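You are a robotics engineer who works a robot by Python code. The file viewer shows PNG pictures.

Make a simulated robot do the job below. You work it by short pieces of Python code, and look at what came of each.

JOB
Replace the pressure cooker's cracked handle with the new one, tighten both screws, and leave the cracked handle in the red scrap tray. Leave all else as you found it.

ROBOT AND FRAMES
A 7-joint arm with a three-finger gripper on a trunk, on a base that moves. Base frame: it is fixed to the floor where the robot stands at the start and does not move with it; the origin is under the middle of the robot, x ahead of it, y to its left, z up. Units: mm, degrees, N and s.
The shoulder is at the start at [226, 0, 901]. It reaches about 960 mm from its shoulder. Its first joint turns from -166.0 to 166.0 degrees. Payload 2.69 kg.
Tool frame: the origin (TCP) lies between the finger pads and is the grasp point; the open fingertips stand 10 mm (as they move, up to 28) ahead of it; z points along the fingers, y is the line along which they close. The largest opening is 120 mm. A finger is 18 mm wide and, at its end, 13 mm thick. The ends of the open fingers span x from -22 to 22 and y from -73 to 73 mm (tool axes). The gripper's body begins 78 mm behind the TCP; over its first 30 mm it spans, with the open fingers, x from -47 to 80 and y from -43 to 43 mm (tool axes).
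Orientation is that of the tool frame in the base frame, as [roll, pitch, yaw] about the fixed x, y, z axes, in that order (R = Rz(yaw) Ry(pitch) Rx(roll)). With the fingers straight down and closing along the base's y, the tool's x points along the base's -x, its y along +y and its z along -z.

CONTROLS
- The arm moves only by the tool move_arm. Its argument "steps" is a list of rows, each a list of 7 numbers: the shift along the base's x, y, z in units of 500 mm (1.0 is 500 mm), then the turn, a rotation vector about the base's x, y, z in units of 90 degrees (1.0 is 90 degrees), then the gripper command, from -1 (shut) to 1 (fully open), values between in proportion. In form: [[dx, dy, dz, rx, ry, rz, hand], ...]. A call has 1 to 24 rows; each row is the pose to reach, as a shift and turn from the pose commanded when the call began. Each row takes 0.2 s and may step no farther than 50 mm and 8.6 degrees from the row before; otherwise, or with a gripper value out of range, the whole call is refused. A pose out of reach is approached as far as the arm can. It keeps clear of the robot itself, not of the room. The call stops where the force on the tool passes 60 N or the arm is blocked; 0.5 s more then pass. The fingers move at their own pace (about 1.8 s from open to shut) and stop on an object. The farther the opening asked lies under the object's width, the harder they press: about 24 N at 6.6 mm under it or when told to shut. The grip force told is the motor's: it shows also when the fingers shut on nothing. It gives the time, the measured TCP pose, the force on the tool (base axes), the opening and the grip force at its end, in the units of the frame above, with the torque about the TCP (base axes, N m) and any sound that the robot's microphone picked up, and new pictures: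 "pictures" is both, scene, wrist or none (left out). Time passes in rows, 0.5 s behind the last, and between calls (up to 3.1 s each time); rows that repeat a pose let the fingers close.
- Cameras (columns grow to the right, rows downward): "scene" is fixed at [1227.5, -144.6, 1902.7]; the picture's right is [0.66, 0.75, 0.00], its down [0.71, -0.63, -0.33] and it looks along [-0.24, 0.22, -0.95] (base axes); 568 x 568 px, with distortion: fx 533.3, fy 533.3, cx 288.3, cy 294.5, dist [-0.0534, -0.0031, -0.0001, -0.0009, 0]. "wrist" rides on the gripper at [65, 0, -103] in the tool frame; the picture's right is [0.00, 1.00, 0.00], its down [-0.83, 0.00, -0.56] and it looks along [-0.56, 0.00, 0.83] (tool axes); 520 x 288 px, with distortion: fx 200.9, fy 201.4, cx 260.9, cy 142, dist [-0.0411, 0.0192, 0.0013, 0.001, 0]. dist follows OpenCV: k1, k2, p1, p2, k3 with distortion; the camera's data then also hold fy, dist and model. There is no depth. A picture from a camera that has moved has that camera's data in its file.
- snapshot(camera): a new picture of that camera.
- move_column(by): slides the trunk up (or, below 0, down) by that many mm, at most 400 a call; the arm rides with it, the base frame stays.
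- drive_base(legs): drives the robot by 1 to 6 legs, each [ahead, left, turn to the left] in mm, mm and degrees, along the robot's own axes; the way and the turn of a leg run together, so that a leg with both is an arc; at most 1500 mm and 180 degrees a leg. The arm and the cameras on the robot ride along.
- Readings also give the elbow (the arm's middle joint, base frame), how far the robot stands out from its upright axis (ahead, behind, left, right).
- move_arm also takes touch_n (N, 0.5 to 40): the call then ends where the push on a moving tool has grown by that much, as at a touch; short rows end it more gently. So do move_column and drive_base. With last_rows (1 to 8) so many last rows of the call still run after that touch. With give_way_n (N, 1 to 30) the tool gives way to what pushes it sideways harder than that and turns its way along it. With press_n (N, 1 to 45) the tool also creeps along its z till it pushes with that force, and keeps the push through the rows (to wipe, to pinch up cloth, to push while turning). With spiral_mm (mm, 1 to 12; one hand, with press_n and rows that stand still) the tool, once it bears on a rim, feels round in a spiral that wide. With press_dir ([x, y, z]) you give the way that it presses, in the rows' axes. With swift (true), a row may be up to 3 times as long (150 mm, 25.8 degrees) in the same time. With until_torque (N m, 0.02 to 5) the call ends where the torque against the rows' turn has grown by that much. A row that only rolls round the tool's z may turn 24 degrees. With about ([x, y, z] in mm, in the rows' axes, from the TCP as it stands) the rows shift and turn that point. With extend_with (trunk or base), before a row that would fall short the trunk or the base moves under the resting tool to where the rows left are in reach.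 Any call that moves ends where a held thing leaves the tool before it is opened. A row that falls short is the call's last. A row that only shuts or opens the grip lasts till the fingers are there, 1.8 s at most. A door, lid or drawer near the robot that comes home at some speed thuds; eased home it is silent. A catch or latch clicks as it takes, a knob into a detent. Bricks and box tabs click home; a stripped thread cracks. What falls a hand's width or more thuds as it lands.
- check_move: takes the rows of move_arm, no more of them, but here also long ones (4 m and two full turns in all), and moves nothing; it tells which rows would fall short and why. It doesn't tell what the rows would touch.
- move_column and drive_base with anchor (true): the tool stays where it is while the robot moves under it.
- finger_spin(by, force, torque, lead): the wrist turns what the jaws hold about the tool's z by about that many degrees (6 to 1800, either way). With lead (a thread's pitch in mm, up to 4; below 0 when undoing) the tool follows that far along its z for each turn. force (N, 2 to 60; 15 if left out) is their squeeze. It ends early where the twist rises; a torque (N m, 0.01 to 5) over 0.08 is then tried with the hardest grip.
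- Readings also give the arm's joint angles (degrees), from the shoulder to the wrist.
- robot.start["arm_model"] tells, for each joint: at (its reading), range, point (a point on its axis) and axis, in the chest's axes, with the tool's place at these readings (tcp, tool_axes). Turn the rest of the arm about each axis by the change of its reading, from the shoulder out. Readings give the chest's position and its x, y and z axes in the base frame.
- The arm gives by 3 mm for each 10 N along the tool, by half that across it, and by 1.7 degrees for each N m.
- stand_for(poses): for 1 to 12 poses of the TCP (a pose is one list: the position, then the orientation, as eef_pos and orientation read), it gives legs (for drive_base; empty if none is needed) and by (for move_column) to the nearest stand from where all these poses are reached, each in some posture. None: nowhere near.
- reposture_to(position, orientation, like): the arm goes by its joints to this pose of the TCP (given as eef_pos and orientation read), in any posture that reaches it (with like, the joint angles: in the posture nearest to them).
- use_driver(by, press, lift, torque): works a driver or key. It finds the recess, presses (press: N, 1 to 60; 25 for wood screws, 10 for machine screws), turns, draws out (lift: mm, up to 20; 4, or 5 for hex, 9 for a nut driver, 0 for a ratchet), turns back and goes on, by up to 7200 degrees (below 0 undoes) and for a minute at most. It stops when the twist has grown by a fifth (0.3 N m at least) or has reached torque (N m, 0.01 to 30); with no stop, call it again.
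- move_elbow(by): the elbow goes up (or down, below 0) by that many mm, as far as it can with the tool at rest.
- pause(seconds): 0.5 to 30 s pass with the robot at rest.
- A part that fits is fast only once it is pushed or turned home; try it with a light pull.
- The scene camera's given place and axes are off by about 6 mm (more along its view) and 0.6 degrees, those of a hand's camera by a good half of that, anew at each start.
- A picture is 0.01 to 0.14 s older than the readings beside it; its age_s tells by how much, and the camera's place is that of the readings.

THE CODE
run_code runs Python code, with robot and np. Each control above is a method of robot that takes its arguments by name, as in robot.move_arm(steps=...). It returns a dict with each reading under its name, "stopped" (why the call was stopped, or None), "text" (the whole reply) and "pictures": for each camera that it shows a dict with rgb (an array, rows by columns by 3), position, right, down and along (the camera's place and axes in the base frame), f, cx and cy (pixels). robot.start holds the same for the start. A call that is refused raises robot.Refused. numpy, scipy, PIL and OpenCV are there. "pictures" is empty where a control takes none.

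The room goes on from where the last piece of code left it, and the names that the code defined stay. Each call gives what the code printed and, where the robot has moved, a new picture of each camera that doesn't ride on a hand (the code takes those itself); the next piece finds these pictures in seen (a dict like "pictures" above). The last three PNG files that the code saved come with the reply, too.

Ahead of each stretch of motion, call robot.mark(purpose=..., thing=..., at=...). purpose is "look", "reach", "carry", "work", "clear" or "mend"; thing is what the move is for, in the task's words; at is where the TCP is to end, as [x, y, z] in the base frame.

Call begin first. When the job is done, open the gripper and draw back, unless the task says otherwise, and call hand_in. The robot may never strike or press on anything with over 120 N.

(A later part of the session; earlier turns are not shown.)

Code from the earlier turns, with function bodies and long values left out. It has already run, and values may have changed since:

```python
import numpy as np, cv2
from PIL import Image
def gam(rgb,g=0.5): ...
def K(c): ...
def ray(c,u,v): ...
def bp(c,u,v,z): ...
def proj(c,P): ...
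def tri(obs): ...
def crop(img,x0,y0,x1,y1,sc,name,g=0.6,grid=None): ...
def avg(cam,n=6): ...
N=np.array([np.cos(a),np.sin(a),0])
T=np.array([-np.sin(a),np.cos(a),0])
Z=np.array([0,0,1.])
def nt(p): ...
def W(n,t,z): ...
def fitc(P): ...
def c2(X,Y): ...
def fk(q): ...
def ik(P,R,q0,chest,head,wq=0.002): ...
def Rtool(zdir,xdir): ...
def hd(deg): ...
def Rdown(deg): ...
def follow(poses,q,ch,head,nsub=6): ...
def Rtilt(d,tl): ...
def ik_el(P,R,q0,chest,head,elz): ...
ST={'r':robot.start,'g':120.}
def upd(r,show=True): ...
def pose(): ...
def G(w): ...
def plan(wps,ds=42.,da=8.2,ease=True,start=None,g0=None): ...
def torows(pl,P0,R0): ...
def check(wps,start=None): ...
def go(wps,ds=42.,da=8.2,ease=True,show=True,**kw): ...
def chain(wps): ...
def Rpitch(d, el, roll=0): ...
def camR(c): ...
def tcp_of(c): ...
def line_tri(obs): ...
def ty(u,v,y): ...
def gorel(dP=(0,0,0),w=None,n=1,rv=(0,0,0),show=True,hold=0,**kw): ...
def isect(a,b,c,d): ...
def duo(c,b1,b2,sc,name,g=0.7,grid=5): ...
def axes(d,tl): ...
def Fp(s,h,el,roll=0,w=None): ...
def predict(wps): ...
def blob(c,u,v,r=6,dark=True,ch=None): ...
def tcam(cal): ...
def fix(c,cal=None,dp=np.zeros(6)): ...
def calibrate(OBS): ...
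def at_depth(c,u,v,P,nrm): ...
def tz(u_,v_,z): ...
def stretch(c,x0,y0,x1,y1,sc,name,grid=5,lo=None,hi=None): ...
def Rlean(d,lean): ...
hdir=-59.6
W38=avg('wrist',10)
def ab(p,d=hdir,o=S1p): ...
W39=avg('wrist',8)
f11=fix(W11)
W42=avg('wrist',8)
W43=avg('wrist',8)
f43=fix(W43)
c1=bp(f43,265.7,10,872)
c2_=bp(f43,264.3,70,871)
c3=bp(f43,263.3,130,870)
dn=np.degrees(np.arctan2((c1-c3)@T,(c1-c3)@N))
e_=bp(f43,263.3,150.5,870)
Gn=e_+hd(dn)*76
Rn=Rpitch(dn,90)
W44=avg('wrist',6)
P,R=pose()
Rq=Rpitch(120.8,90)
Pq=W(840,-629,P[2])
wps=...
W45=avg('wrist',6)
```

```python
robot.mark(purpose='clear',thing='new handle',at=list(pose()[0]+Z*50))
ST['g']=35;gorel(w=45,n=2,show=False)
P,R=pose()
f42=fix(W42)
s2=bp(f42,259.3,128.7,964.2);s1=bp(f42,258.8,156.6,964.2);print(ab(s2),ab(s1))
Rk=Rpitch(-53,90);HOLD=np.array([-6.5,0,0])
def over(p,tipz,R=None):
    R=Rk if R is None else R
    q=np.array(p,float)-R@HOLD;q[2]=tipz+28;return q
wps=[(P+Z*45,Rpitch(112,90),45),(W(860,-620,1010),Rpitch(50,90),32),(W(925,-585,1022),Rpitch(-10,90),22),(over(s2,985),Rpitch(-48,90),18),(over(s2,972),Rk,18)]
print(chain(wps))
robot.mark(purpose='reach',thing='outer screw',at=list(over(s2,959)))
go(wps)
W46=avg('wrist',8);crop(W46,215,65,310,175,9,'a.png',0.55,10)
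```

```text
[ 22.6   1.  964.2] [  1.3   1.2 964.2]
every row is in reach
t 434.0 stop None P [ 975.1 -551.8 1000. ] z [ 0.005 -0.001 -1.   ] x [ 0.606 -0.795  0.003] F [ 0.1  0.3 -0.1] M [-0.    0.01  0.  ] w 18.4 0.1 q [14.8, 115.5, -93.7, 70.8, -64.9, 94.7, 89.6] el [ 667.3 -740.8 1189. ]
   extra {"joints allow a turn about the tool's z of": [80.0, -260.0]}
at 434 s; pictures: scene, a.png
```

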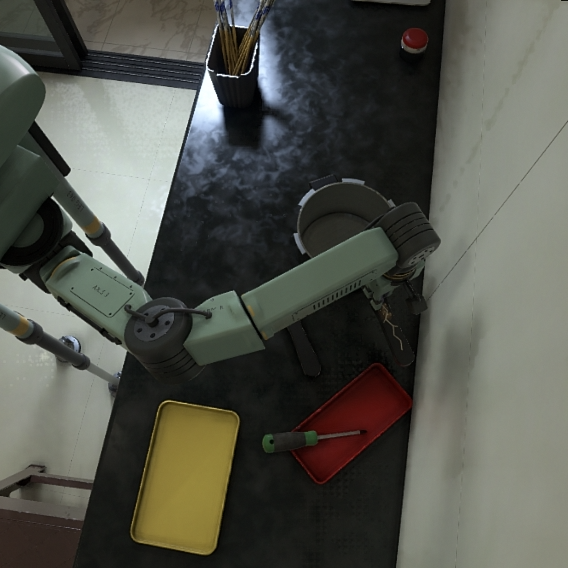

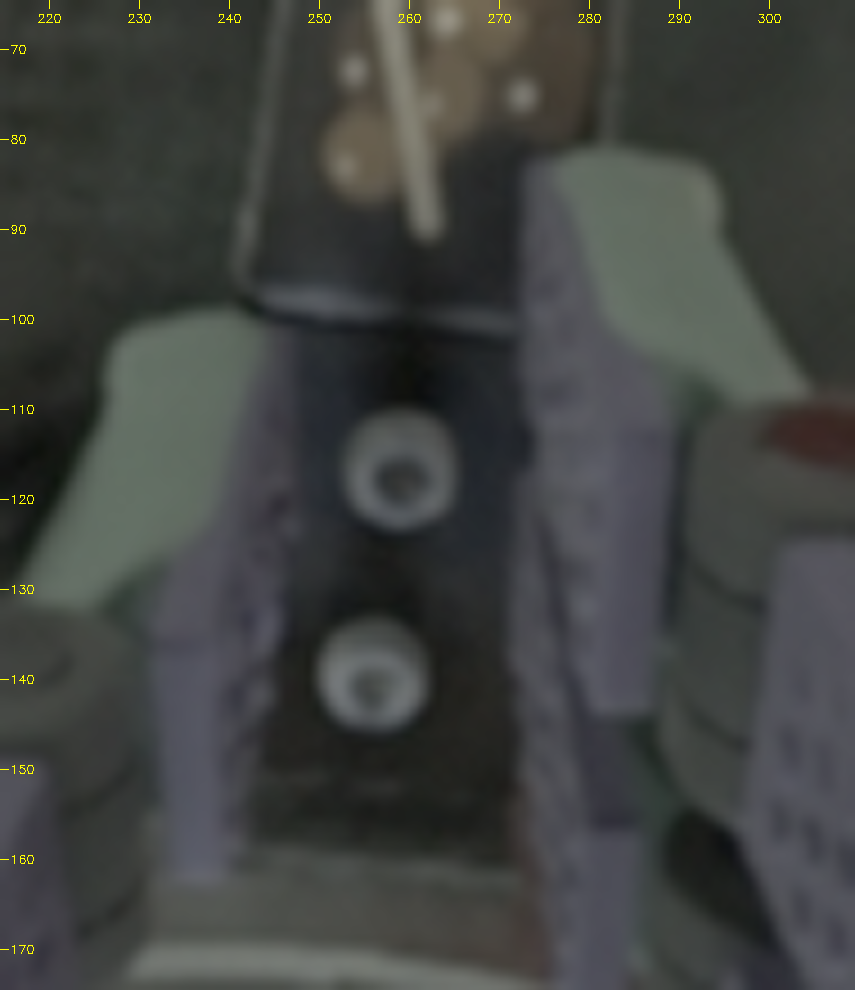

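```python
for z in (33.8,35.8,37.8): print(z,tz(259.1,117.7,z),tz(256,140.6,z),np.linalg.norm(tz(252.5,117.7,z)-tz(265.7,117.7,z)))
print('finger corners',tz(247.3,100.3,28),tz(247.7,122.5,28),tz(272.6,82.3,28),tz(271,138.5,28))
f46=fix(W46)
for o_ in ([(f42,259.3,128.7),(f46,259.1,117.7)],[(f42,258.8,156.6),(f46,256,140.6)]):
    P_,res=tri(o_);print(ab(P_),res)
print(nt(tcp_of(W46)[0]))
```

```text
33.8 [-7.4 -0.5 33.8] [-28.5  -3.1  33.8] 10.2
35.8 [-8.4 -0.5 35.8] [-29.8  -3.2  35.8] 10.4
37.8 [-9.4 -0.5 37.8] [-31.1  -3.2  37.8] 10.5
finger corners [ 9.1 -8.7 28. ] [-8.5 -9.  28. ] [21.9  8.7 28. ] [-22.7   8.9  28. ]
[2.300e+01 5.000e-01 9.658e+02] [0.61 0.61]
[1.000e-01 6.000e-01 9.632e+02] [0.68 0.68]
[ 975.3 -552.   999.6]
at 434 s; pictures: none, as the robot has not moved
```

```python
P,R=pose()
gorel(R@np.array([-2.0,-0.4,0])-Z*5,n=1,show=False)
r=gorel(-Z*8.3,n=3,touch_n=2.5)
W47=avg('wrist',6)
print(tz(259.5,123,22.5))
gorel(w=6,n=1,hold=1)
W48=avg('wrist',8)
a_=crop(W47,225,85,295,165,9,'a.png',0.55,10);b_=crop(W48,225,85,295,165,9,'a.png',0.55,10);Image.fromarray(np.hstack([a_,b_])).save('a.png')
```

```text
t 435.9 stop stopped in row 3: the force on the tool changed by as much as was asked; the commanded pose now lies on the row's line, as far along as the tool got P [ 973.8 -549.7  988.1] z [ 0.005 -0.001 -1.   ] x [ 0.607 -0.794  0.003] F [ 0.5 -1.   1.6] M [ 0.02  0.01 -0.02] w 18.1 0.0 q [15.1, 114.9, -94.1, 72.1, -65.3, 93.6, 90.2] el [ 670.4 -742.4 1185.4]
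   extra {"joints allow a turn about the tool's z of": [80.0, -260.0], 'stopped in row 3': "the force on the tool changed by as much as was asked; the commanded pose now lies on the row's line, as far along as the tool got"}
[-6.  -0.1 22.5]
t 436.8 stop None P [ 974.8 -549.1  987.2] z [ 0.004  0.001 -1.   ] x [ 0.605 -0.797  0.002] F [0.1 0.4 0.2] M [0.01 0.03 0.  ] w 8.8 16.2 q [15.1, 114.8, -94.2, 72.2, -65.2, 93.5, 90.6] el [ 670.4 -742.4 1185.4]
   extra {'mean force': [-0.1, -0.17, 0.75], "joints allow a turn about the tool's z of": [80.0, -260.0]}
at 437 s; pictures: scene, a.png
```

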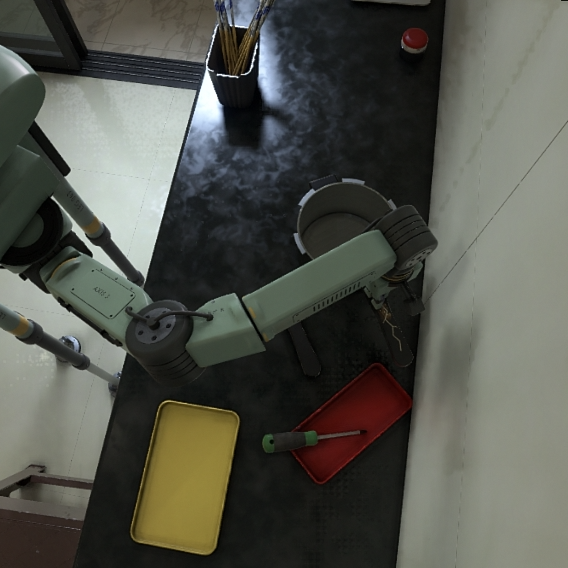

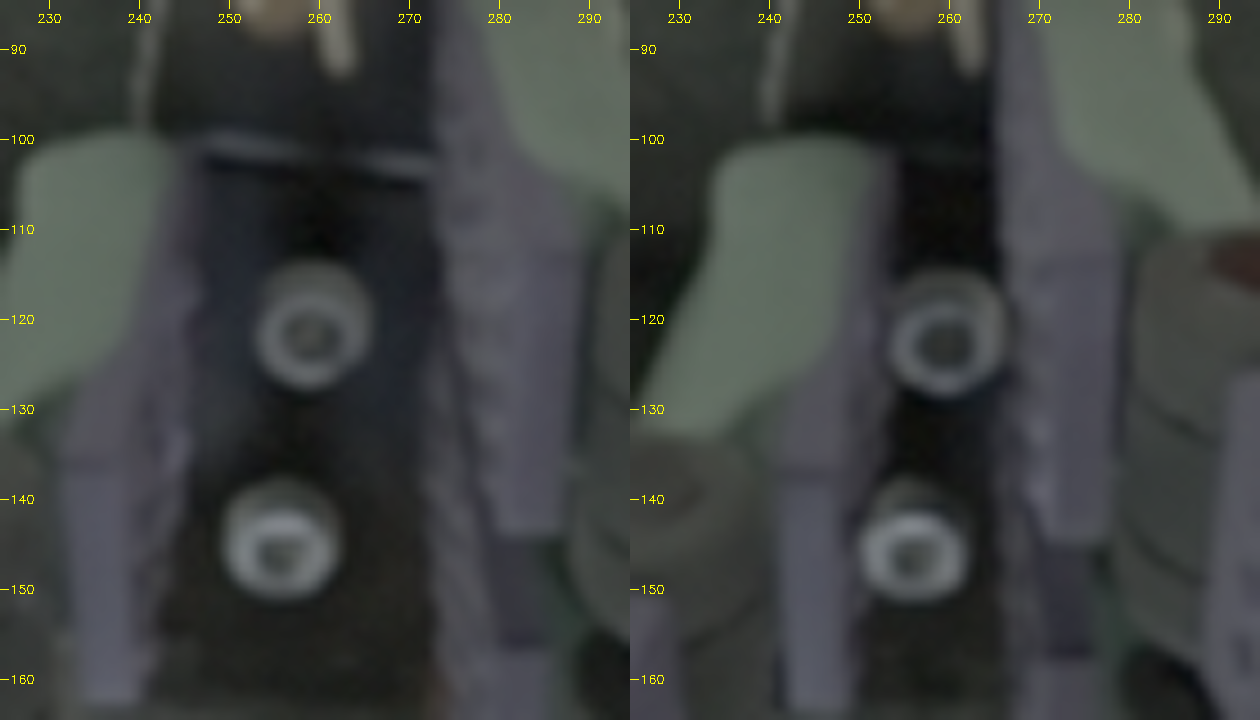

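```python
robot.mark(purpose='carry',thing='outer screw',at=list(W(811,-580,905)))
r=gorel(Z*26,n=7,touch_n=3)
W49=avg('wrist',10);crop(W49,225,85,295,165,12,'a.png',0.55,10)
S4=avg('scene',4);crop(S4,340,260,420,340,11,'b.png',0.5,10)
```

```text
t 438.6 stop None P [ 974.6 -549.8 1013.8] z [ 0.005 -0.001 -1.   ] x [ 0.605 -0.797  0.003] F [-0.6  0.2 -0.4] M [-0.03  0.01  0.03] w 8.8 16.2 q [14.2, 114.7, -90.5, 69.4, -66.7, 97.8, 90.2] el [ 670.8 -737.4 1181.5]
   extra {"joints allow a turn about the tool's z of": [80.0, -260.0]}
at 439 s; pictures: scene, a.png, b.png
```

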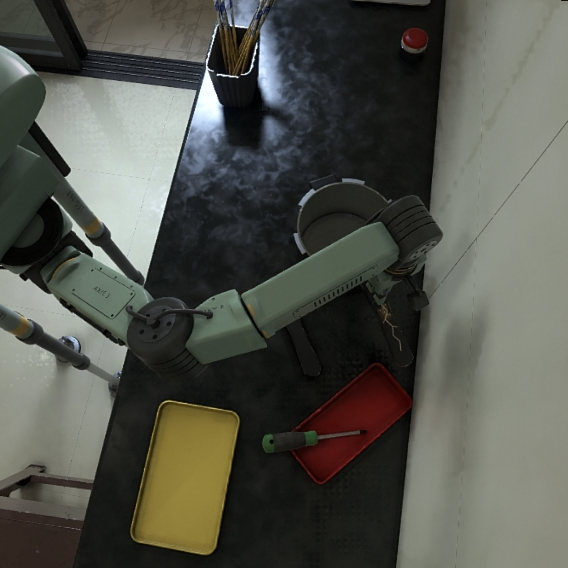

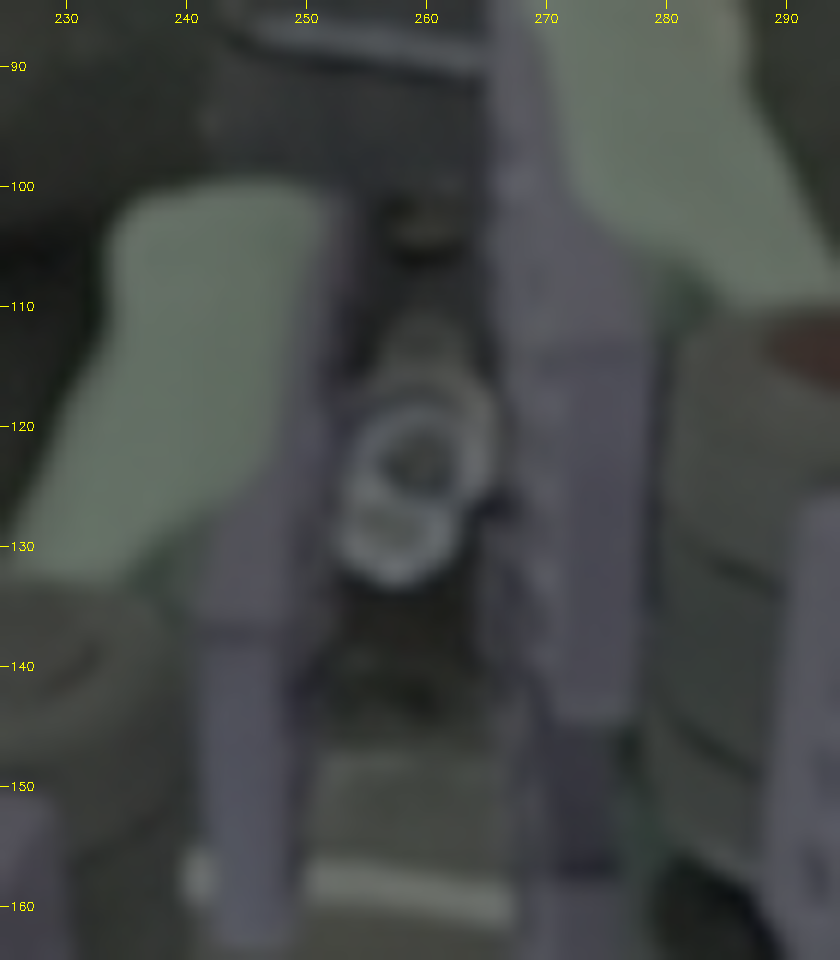

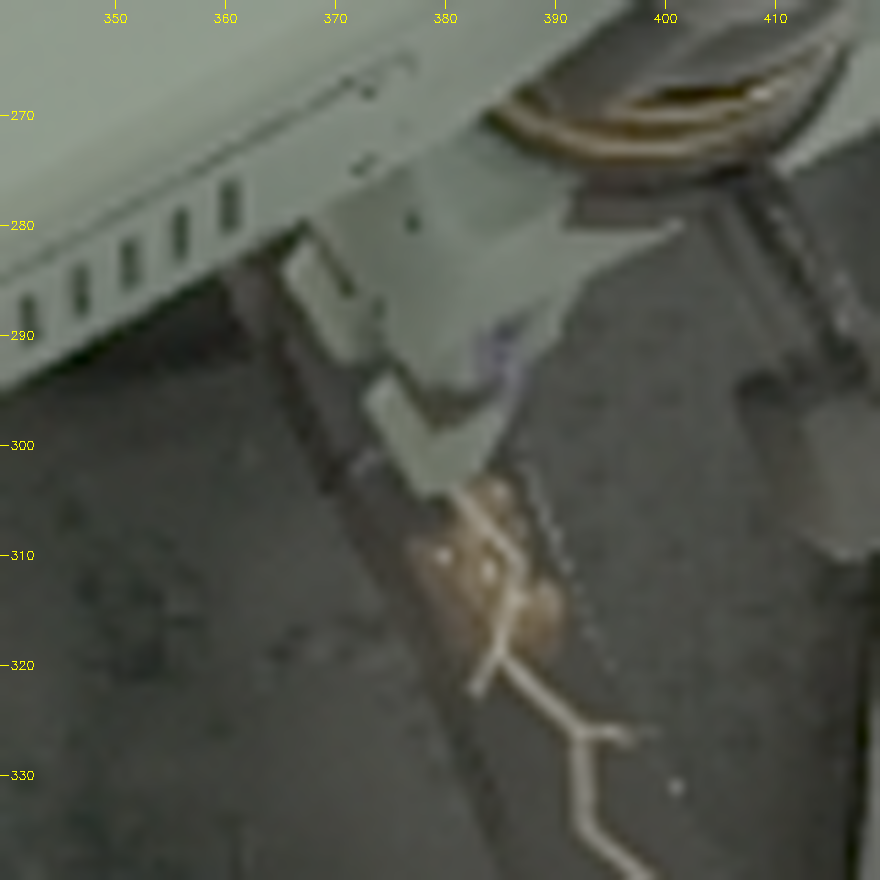

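```python
def prof(c,v0,v1,u0,u1):
    return np.asarray(c['rgb'],float)[v0:v1+1,u0:u1+1].mean((0,2))
def edge(c,v0,v1,u0,u1,sign):
    p=prof(c,v0,v1,u0,u1);g=sign*np.diff(p);i=int(np.argmax(g));i0,i1=max(i-2,0),min(i+3,len(g));w_=np.clip(g[i0:i1],0,None)
    return u0+.5+(w_*np.arange(i0,i1)).sum()/w_.sum()
np.set_printoptions(linewidth=200,suppress=True)
for nm,c,v,ul,ur in [('W44',W44,25,228,289),('W45',W45,25,228,289),('W39',W39,114,236,285),('W38',W38,126,241,276)]:
    l,r_=edge(c,v-3,v+3,ul-5,ul+5,1),edge(c,v-3,v+3,ur-5,ur+5,-1);f=fix(c)
    zs=np.array([860,880]) if nm in('W44','W45') else np.array([945,965]);ws=[np.linalg.norm(bp(f,l,v,z)-bp(f,r_,v,z)) for z in zs]
    print(nm,round(l,2),round(r_,2),'z for 32:',round(np.interp(-32,[-w_ for w_ in ws],zs),1),'for 31:',round(np.interp(-31,[-w_ for w_ in ws],zs),1))
print(blob(W45,258.8,13.3,8),blob(W44,258.8,13.3,8))
f45=fix(W45);print([nt(bp(f45,258.8,13.3,z)) for z in (874,877)])
f49=fix(W49);print([tz(260,103.3,1013.8-z) for z in (952,955,958)],tz(259.3,123,23.5),tz(259.7,110.5,36))
```

```text
W44 227.6 289.28 z for 32: 870.8 for 31: 874.5
W45 228.34 289.16 z for 32: 868.9 for 31: 872.7
W39 235.59 285.02 z for 32: 952.7 for 31: 956.4
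W38 240.96 276.16 z for 32: 959.8 for 31: 964.8
(np.float64(258.77), np.float64(12.7)) (np.float64(258.69), np.float64(13.02))
[array([ 810.4, -574.9,  874. ]), array([ 810.4, -574.8,  877. ])]
[array([-7.2,  0.1, 61.8]), array([-6. ,  0.1, 58.8]), array([-4.7,  0.1, 55.8])] [-6.5 -0.2 23.5] [-2.4 -0.  36. ]
at 439 s; pictures: none, as the robot has not moved
```

```python
ZN=874.;ZP=956.5
HOLD=np.array([-5.6,0,0])
nh_near=W(810.4,-574.9,ZN);nh_far=nh_near+hd(120.8)*20.7
def overz(p,z,R=None):
    R=Rk if R is None else R
    q=np.array(p,float)-R@HOLD;q[2]=z;return q
P,R=pose()
robot.mark(purpose='carry',thing='outer screw',at=list(overz(nh_far,906)))
go([(W(920,-582,1020),Rk,None),(W(830,-580,990),Rk,None),(overz(nh_far,945),Rk,None),(overz(nh_far,927),Rk,None)],ds=36)
W50=avg('wrist',10);crop(W50,225,65,295,145,12,'a.png',0.55,10)
print(nt(tcp_of(W50)[0]))
```

```text
t 440.8 stop None P [ 801.1 -561.2  928.4] z [ 0.  0. -1.] x [ 0.603 -0.798  0.   ] F [-0.5 -0.1  0.8] M [ 0.04 -0.   -0.03] w 8.8 16.2 q [38.6, 110.1, -82.5, 115.9, -68.7, 87.8, 111.6] el [ 588.5 -852.1 1164.5]
   extra {"joints allow a turn about the tool's z of": [60.0, -290.0]}
[ 801.3 -562.9  927.2]
at 441 s; pictures: scene, a.png
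```

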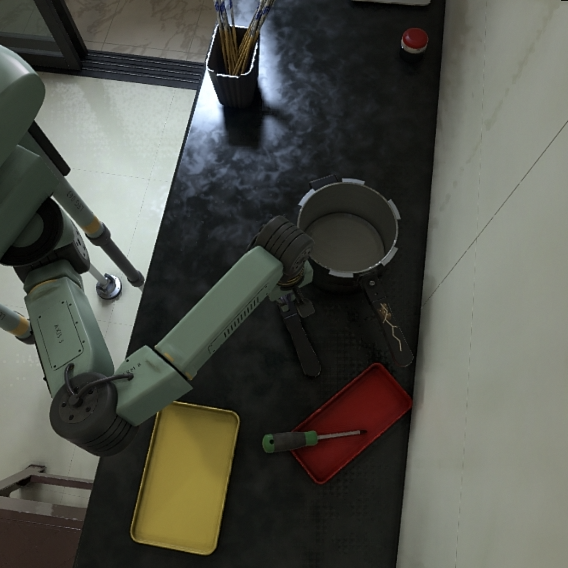

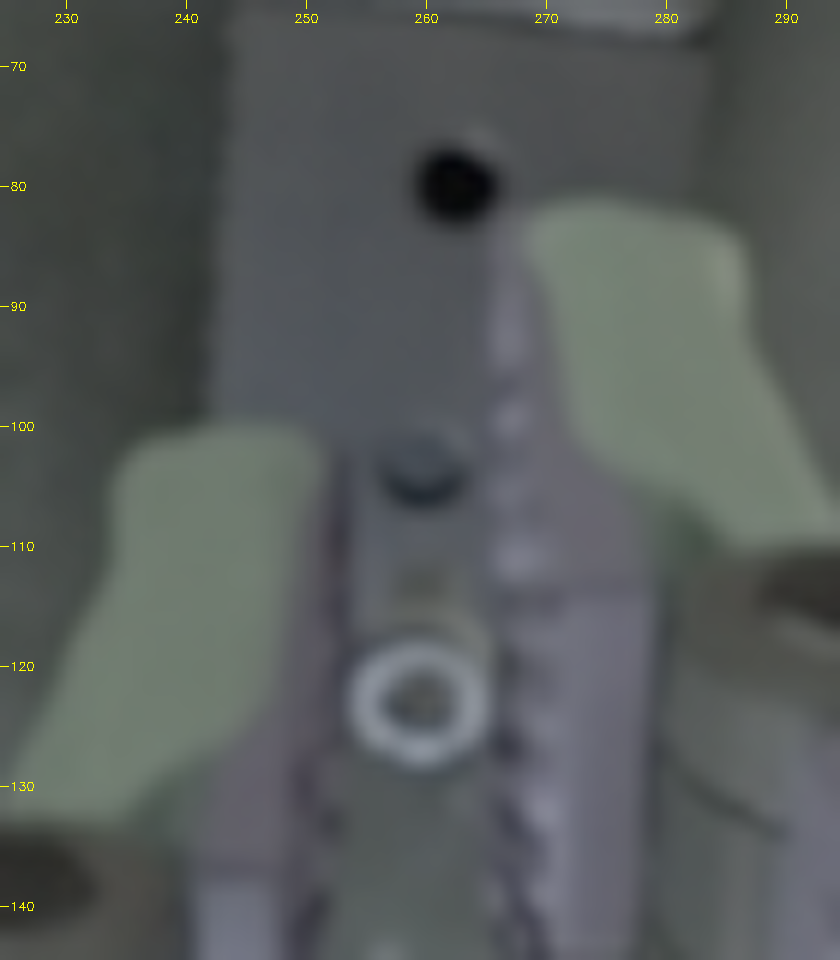

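```python
zt=(pose()[0][2]+tcp_of(W50)[0][2])/2-ZN
a_,b_=tz(259.7,103.6,zt),tz(262.5,80.1,zt);print(zt,a_,b_,np.linalg.norm(a_-b_))
l,r_=edge(W50,71,77,238,249,1),edge(W50,72,78,277,288,-1);print(l,r_,[np.linalg.norm(tz(l,72,z)-tz(r_,76,z)) for z in (zt,)])
```

```text
53.80587651594692 [-4.2 -0.1 53.8] [15.8  2.1 53.8] 20.120636172845032
243.73282328232824 282.4618226600985 [np.float64(30.45816803420718)]
at 441 s; pictures: none, as the robot has not moved
```

```python
P,R=pose()
gorel(R@np.array([1.3,-0.1,0])-Z*12,n=2,show=False)
r=gorel(-Z*13,n=7,touch_n=1.5)
W51=avg('wrist',10);crop(W51,225,75,295,155,12,'a.png',0.55,10)
print(nt(tcp_of(W51)[0]))
```

```text
t 443.6 stop stopped in row 7: the force on the tool changed by as much as was asked; the commanded pose now lies on the row's line, as far along as the tool got P [ 803.7 -561.4  907.2] z [-0.001  0.001 -1.   ] x [ 0.605 -0.797 -0.002] F [ 0.2 -1.  -0.4] M [-0.03  0.01 -0.02] w 8.8 16.4 q [38.2, 108.1, -84.5, 116.8, -71.4, 86.6, 112.3] el [ 593.5 -854.9 1151.9]
   extra {"joints allow a turn about the tool's z of": [60.0, -290.0], 'stopped in row 7': "the force on the tool changed by as much as was asked; the commanded pose now lies on the row's line, as far along as the tool got"}
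[ 802.3 -562.4  905.5]
at 444 s; pictures: scene, a.png
```

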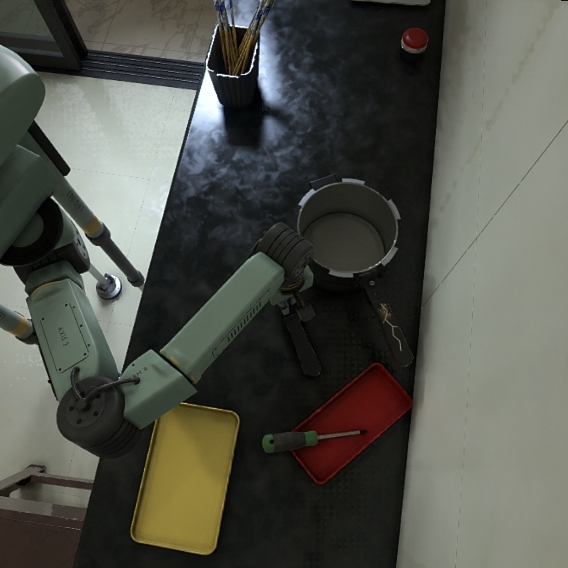

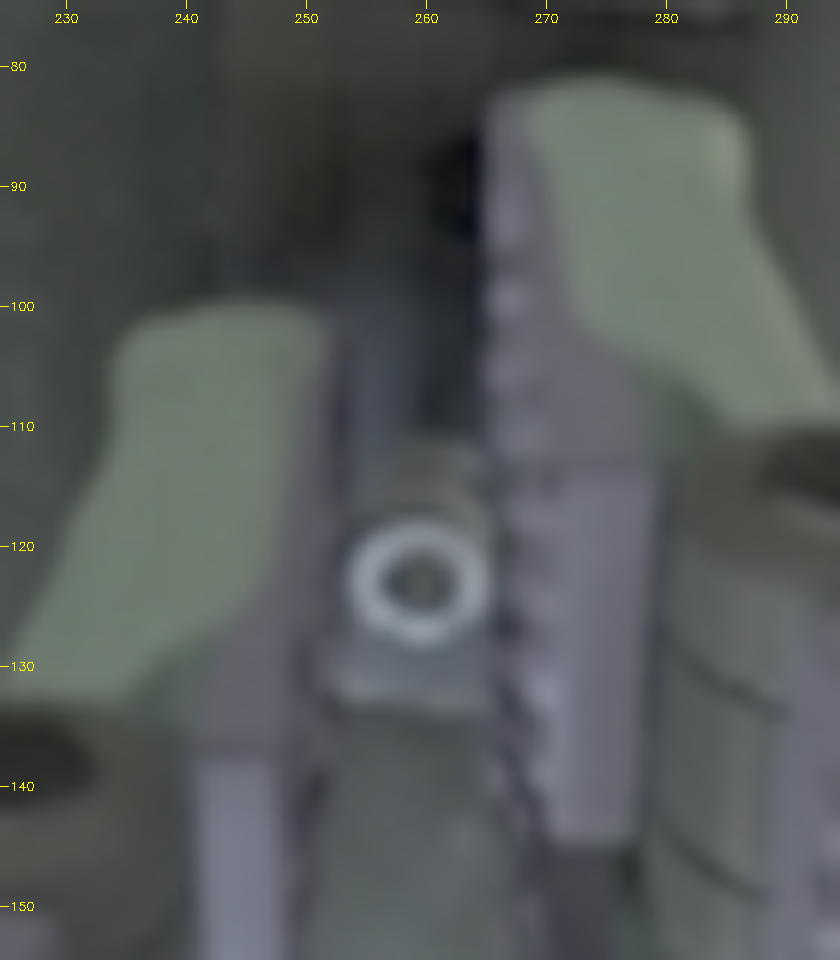

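```python
robot.mark(purpose='clear',thing='outer screw',at=list(pose()[0]+Z*20))
ST['g']=10;gorel(Z*0.5,w=17,n=2,hold=1)
W52=avg('wrist',10);crop(W52,225,75,295,155,12,'a.png',0.55,10)
```

```text
t 444.6 stop None P [ 804.3 -563.3  907.2] z [-0.001  0.001 -1.   ] x [ 0.605 -0.797 -0.002] F [ 0.1 -0.6 -0.2] M [-0.03  0.03 -0.01] w 17.0 0.1 q [38.3, 108.2, -84.4, 116.7, -71.3, 86.7, 112.3] el [ 593.5 -854.9 1151.9]
   extra {"joints allow a turn about the tool's z of": [60.0, -290.0]}
at 445 s; pictures: scene, a.png
```

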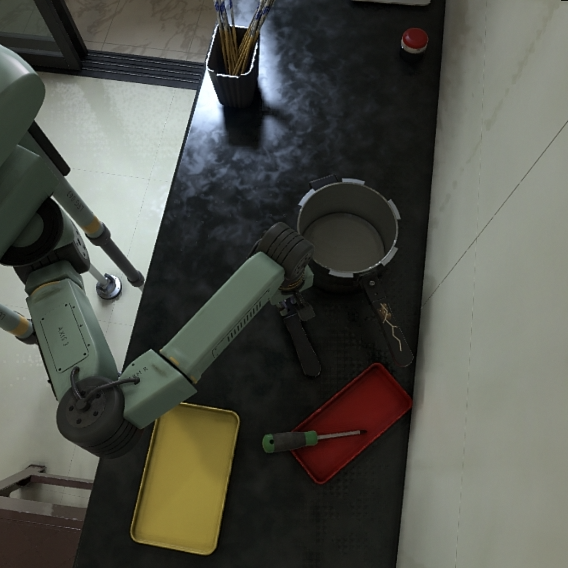

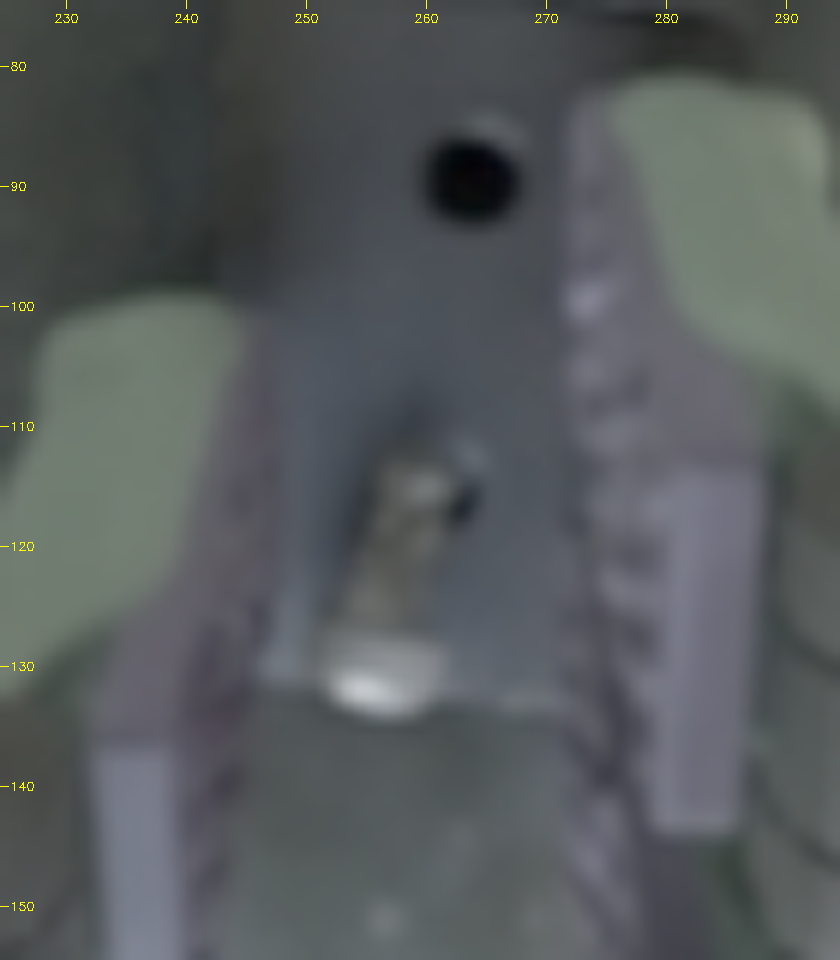

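```python
W52=avg('wrist',10);f52=fix(W52);ZN=868.2
print('near hole',tz(263.8,89.7,38.8),nt(bp(f52,263.8,89.7,ZN)),'far',tz(260.7,115.5,38.8),nt(bp(f52,260.7,115.5,ZN)))
f50=fix(W50);print(nt(bp(f50,262.5,80.1,ZN)),nt(bp(f50,259.7,103.6,ZN)))
f48=fix(W48);s1=(bp(f48,256,146.3,964.2)+bp(f46,256,140.6,964.2))/2;print(ab(s1))
HOLD=np.array([-6.3,0,0])
P,R=pose()
robot.mark(purpose='reach',thing='inner screw',at=list(overz(s1,987.5)))
go([(P+Z*30,Rk,17),(W(850,-580,1005),Rk,17),(W(930,-565,1024),Rk,17),(overz(s1,1016),Rk,17),(overz(s1,1000),Rk,17)],ds=36)
W53=avg('wrist',8);crop(W53,225,75,295,155,12,'a.png',0.55,10);print(nt(tcp_of(W53)[0]))
```

```text
near hole [13.1  3.  38.8] [ 809.4 -575.4  868.2] far [-8.   0.8 38.8] [ 798.6 -557.3  868.2]
[ 808.1 -575.7  868.2] [ 797.6 -557.9  868.2]
[  0.2  -0.3 964.2]
t 446.8 stop None P [ 962.  -530.4 1000. ] z [-0.003 -0.002 -1.   ] x [ 0.596 -0.803  0.   ] F [ 0.4 -0.7  0. ] M [ 0.02 -0.01  0.02] w 17.0 0.1 q [14.3, 112.2, -88.0, 73.6, -69.1, 98.0, 95.1] el [ 677.8 -744.3 1174.2]
   extra {"joints allow a turn about the tool's z of": [80.0, -270.0]}
[ 962.3 -530.5 1000. ]
at 447 s; pictures: scene, a.png
```

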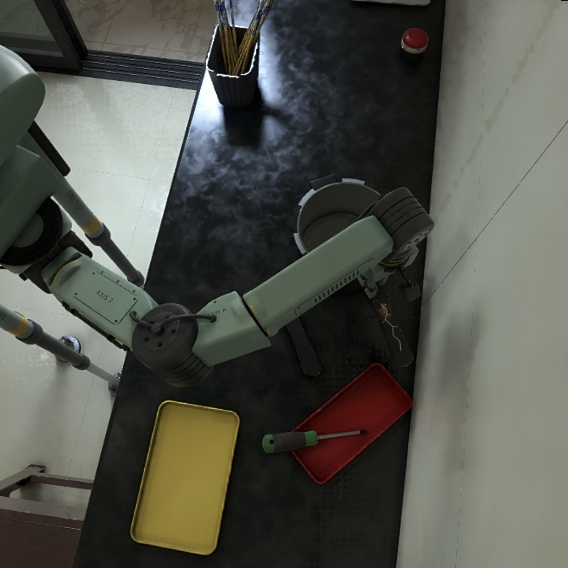

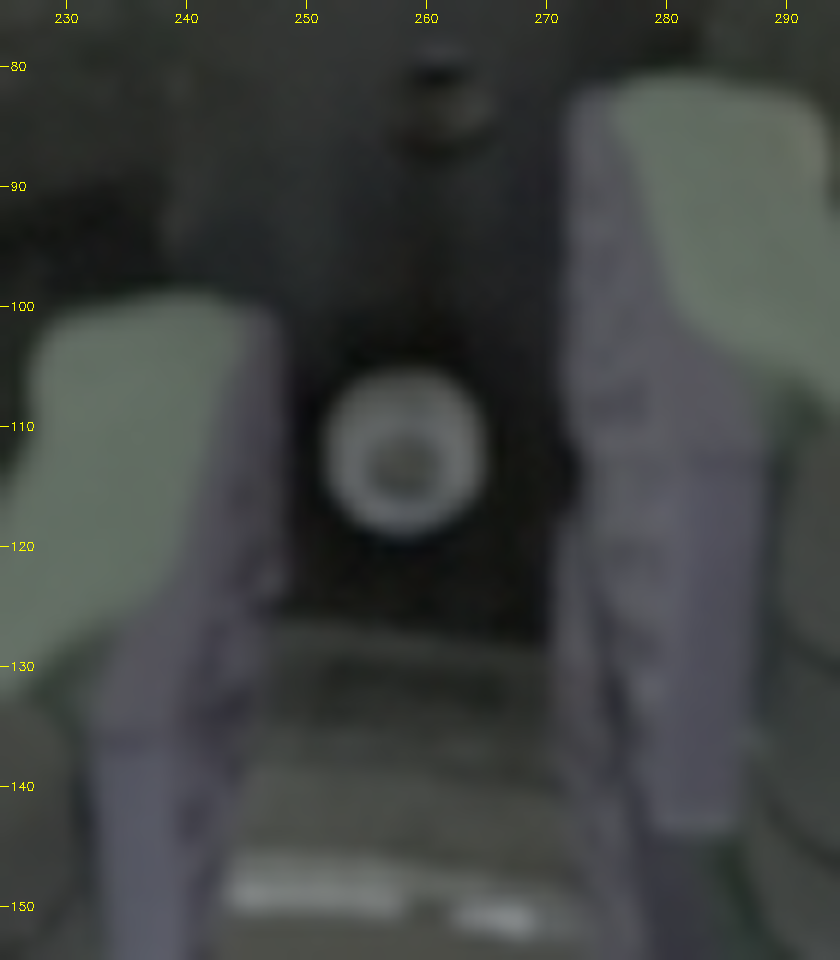

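```python
h_=tz(258.2,113.3,35.8);print(h_)
P,R=pose()
gorel(R@np.array([h_[0]+6.3,h_[1]+0.2,0])-Z*5,n=1,show=False)
r=gorel(-Z*7.5,n=3,touch_n=2.5)
W54=avg('wrist',6)
gorel(w=6,n=1,hold=1)
W55=avg('wrist',8)
a_=crop(W54,225,75,295,155,9,'a.png',0.55,10);b_=crop(W55,225,75,295,155,9,'a.png',0.55,10);Image.fromarray(np.hstack([a_,b_])).save('a.png')
```

```text
[-4.6 -1.2 35.8]
t 448.4 stop None P [ 965.2 -531.4  987.7] z [ 0.  0. -1.] x [ 0.596 -0.803  0.   ] F [0.2 0.6 1.4] M [ 0.    0.   -0.02] w 17.0 0.1 q [14.4, 111.3, -88.7, 74.0, -69.8, 96.9, 95.1] el [ 677.4 -742.5 1167.5]
   extra {"joints allow a turn about the tool's z of": [80.0, -270.0]}
t 449.2 stop None P [ 965.8 -531.1  987.1] z [-0.001 -0.001 -1.   ] x [ 0.596 -0.803  0.   ] F [ 0.5 -0.2  1. ] M [-0.01  0.03  0.  ] w 8.9 16.7 q [14.5, 111.2, -88.7, 74.1, -69.8, 97.0, 95.1] el [ 677.4 -742.5 1167.5]
   extra {'mean force': [0.11, -0.56, 2.03], "joints allow a turn about the tool's z of": [80.0, -270.0]}
at 449 s; pictures: scene, a.png
```

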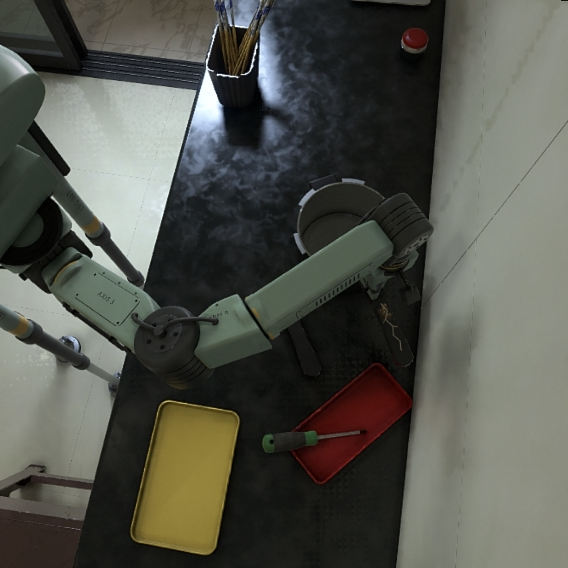

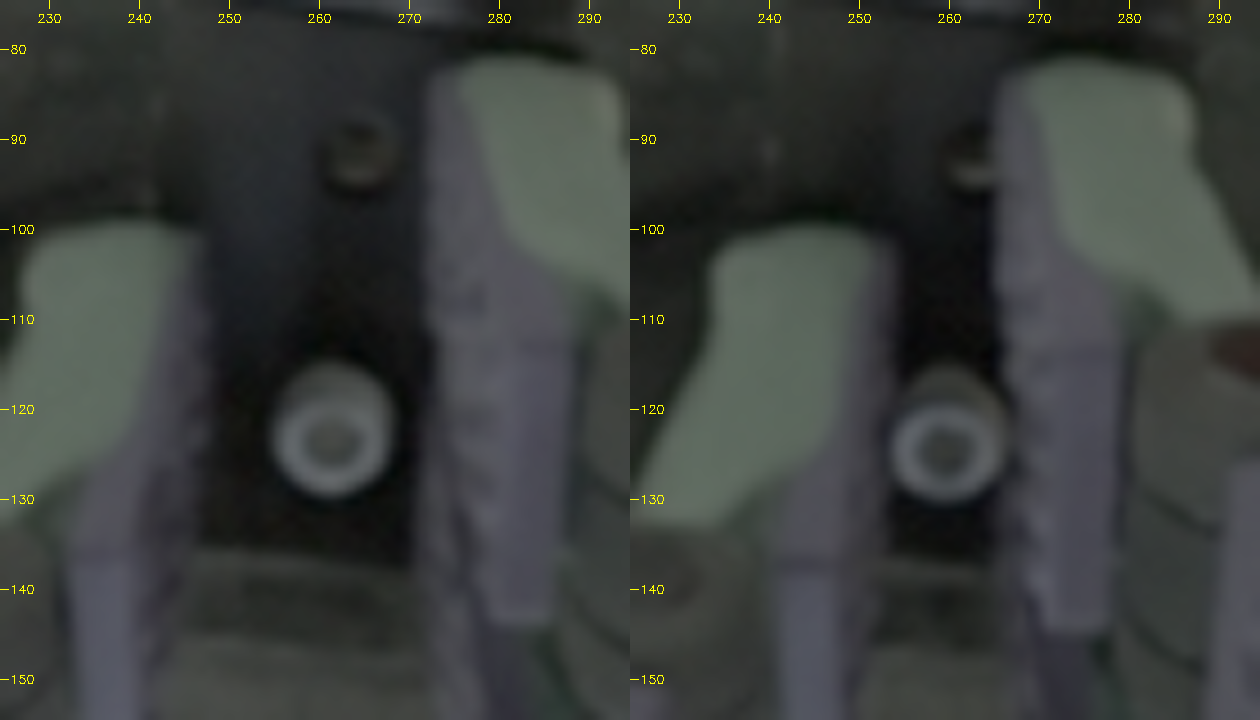

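```python
a_=stretch(W54,228,60,292,150,9,'a.png',10,lo=3,hi=45);b_=stretch(W52,228,60,292,150,9,'a.png',10,lo=3,hi=70);Image.fromarray(np.hstack([a_,b_])).save('a.png')
# height of the root from the side view
for zt_ in (868,874):
    top=bp(f11,483,144.5,zt_);print(zt_,nt(top),[(h,np.round(proj(f11,top-Z*h),1)) for h in (18,21,24,27)])
    top=bp(f11,478.3,121.3,zt_);print(zt_,nt(top),[(h,np.round(proj(f11,top-Z*h),1)) for h in (15,18,21,24)])
```

```text
868 [  927.7 -1069.1   868. ] [(18, array([467.6, 154.7])), (21, array([465.3, 156.3])), (24, array([462.9, 157.8])), (27, array([460.7, 159.3]))]
868 [  975.3 -1080.8   868. ] [(15, array([467.1, 129.9])), (18, array([465. , 131.5])), (21, array([462.9, 133.1])), (24, array([460.9, 134.7]))]
874 [  917.5 -1060.1   874. ] [(18, array([466.9, 155.2])), (21, array([464.5, 156.8])), (24, array([462. , 158.4])), (27, array([459.7, 160. ]))]
874 [  962.8 -1071.3   874. ] [(15, array([466.6, 130.3])), (18, array([464.4, 132. ])), (21, array([462.2, 133.7])), (24, array([460.1, 135.3]))]
at 449 s; pictures: a.png
```

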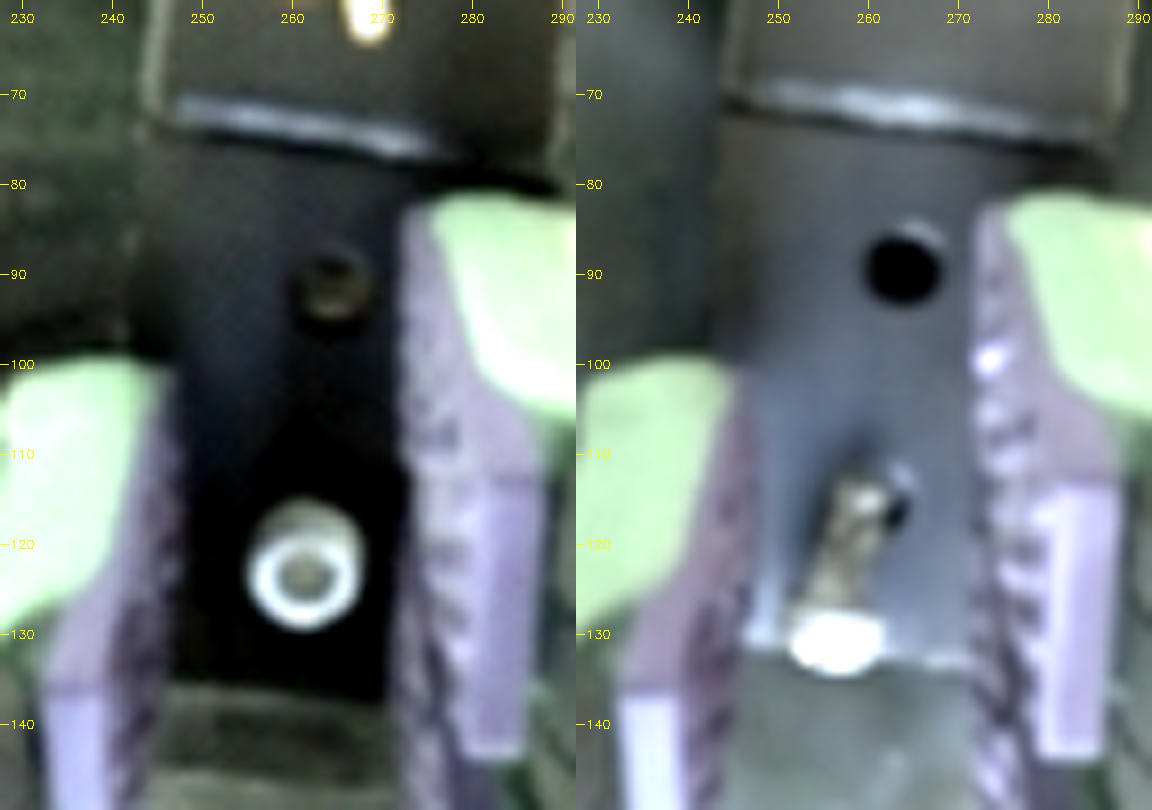

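```python
for nm,pts,zs in [('pot',[(265,76.8),(263.8,91.7),(258.5,136.2),(243.6,73.5),(290.3,79.5)],(28.5,31.5)),('new',[(265,73.9),(263.8,89.7),(258.5,132.8),(243.3,71.3),(288.7,76.5)],(31,34,37,40))]:
    for z in zs:
        q_=[tz(*p,z) for p in pts];print(nm,z,'seam-hole',round(np.linalg.norm(q_[0]-q_[1]),1),'seam-face',round(np.linalg.norm(q_[0]-q_[2]),1),'width',round(np.linalg.norm(q_[3]-q_[4]),1),'hole',q_[1])
print('screw len',tz(260,112,34),tz(256,134.5,30))
```

```text
pot 28.5 seam-hole 10.2 seam-face 46.5 width 31.2 hole [15.2  2.9 28.5]
pot 31.5 seam-hole 10.4 seam-face 47.5 width 31.9 hole [14.1  2.9 31.5]
new 31 seam-hole 10.9 seam-face 46.1 width 30.7 hole [15.7  2.9 31. ]
new 34 seam-hole 11.1 seam-face 47.1 width 31.3 hole [14.7  2.9 34. ]
new 37 seam-hole 11.3 seam-face 48.1 width 32.0 hole [13.7  3.  37. ]
new 40 seam-hole 11.6 seam-face 49.1 width 32.7 hole [12.6  3.  40. ]
screw len [-2.7  0.2 34. ] [-20.3  -2.9  30. ]
at 449 s; pictures: none, as the robot has not moved
```

```python
robot.mark(purpose='carry',thing='inner screw',at=list(overz(W(809,-575.5,0),900)))
ST['g']=0
r=gorel(Z*14,n=5,touch_n=4)
W56=avg('wrist',10);crop(W56,235,85,285,140,16,'b.png',0.55,5)
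if not r['stopped']:
    P,R=pose();nh_near=W(809,-575.5,870)
    go([(P+Z*16+W(0,-4,0),Rk,None),(W(925,-580,1020),Rk,None),(W(840,-590,990),Rk,None),(overz(nh_near,945),Rk,None),(overz(nh_near,919),Rk,None)],ds=36)
    W57=avg('wrist',12);crop(W57,235,85,285,140,16,'a.png',0.55,5)
    print(nt(tcp_of(W57)[0]))
```

```text
t 450.6 stop None P [ 963.9 -532.1 1001.8] z [ 0.  0. -1.] x [ 0.598 -0.802  0.   ] F [0.7 0.1 0.1] M [0.03 0.02 0.01] w 8.9 16.2 q [14.2, 112.2, -88.1, 73.0, -69.1, 98.1, 94.7] el [ 676.3 -742.9 1175.2]
   extra {"joints allow a turn about the tool's z of": [80.0, -270.0]}
t 452.7 stop None P [ 814.  -580.9  918.8] z [-0.002  0.    -1.   ] x [ 0.605 -0.797 -0.002] F [-0.6  0.9  0. ] M [0.02 0.01 0.  ] w 8.9 16.6 q [39.7, 109.1, -84.0, 114.1, -70.1, 87.5, 108.5] el [ 585.9 -858.7 1160.9]
   extra {"joints allow a turn about the tool's z of": [70.0, -280.0]}
[ 813.1 -581.4  919.2]
at 453 s; pictures: scene, b.png, a.png
```

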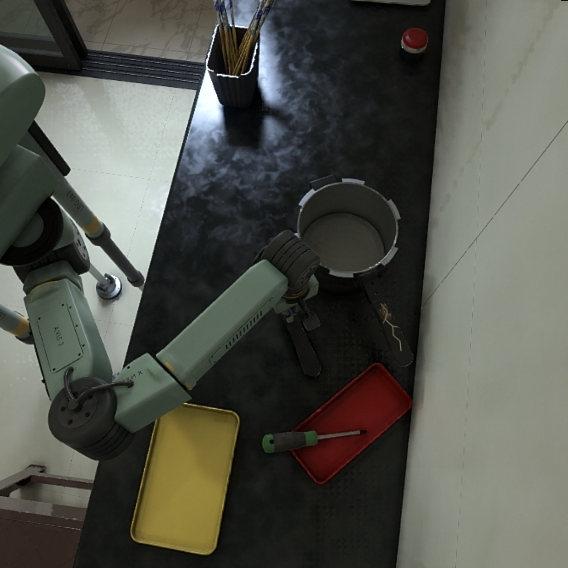

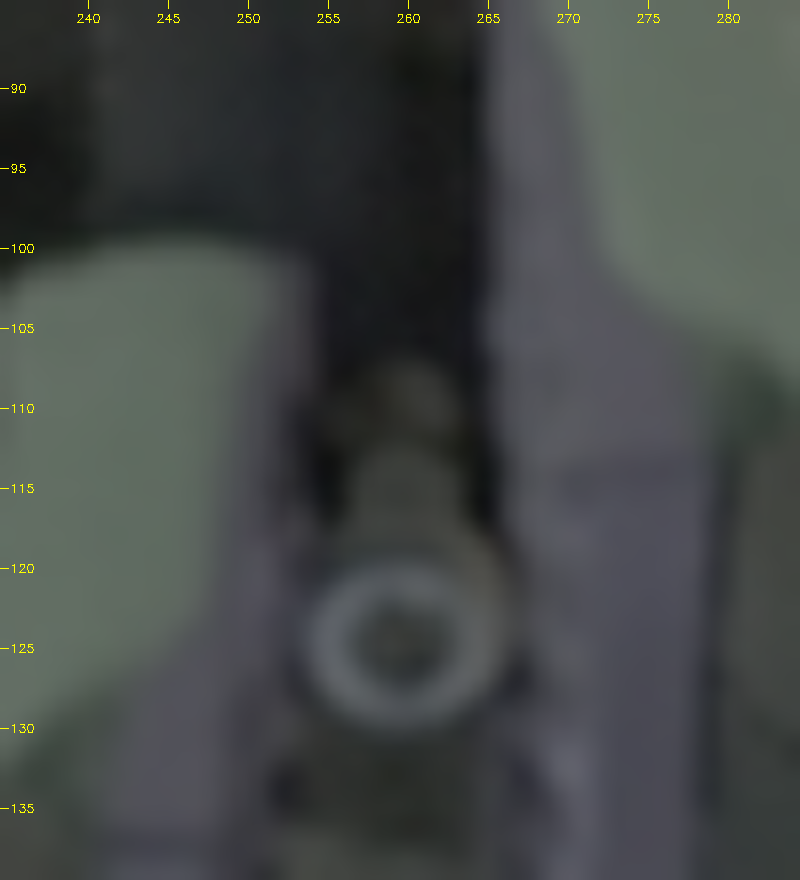

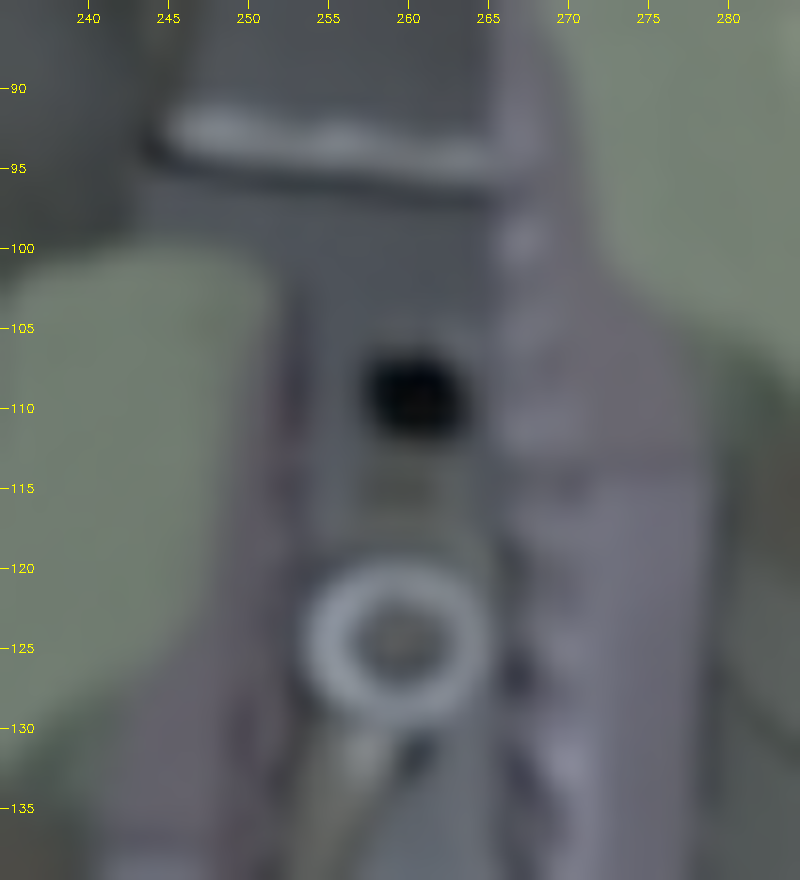

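```python
hb=blob(W57,260.5,109.3,5);print(hb)
def aim(tip_edge_uv,hole_uv,gap,ztip=35.):
    t_=tz(*tip_edge_uv,ztip).astype(float)-[2.5,0,0];h_=tz(*hole_uv,ztip+gap);print('tip',t_,'hole',h_);return (h_-t_)*[1,1,0]
d_=aim((259.8,112.0),(260.5,109.5),12.7);print(d_)
P,R=pose()
gorel(R@d_-Z*9.5,n=2,show=False)
W58=avg('wrist',12);crop(W58,235,85,285,140,16,'b.png',0.55,5)
print(nt(pose()[0]),nt(tcp_of(W58)[0]))
```

```text
(np.float64(260.46), np.float64(109.41))
tip [-5.7  0.1 35. ] hole [-6.8  0.6 47.7]
[-1.1  0.5  0. ]
[ 814.2 -578.1  909.3] [ 813.3 -580.   908.6]
at 454 s; pictures: scene, b.png
```

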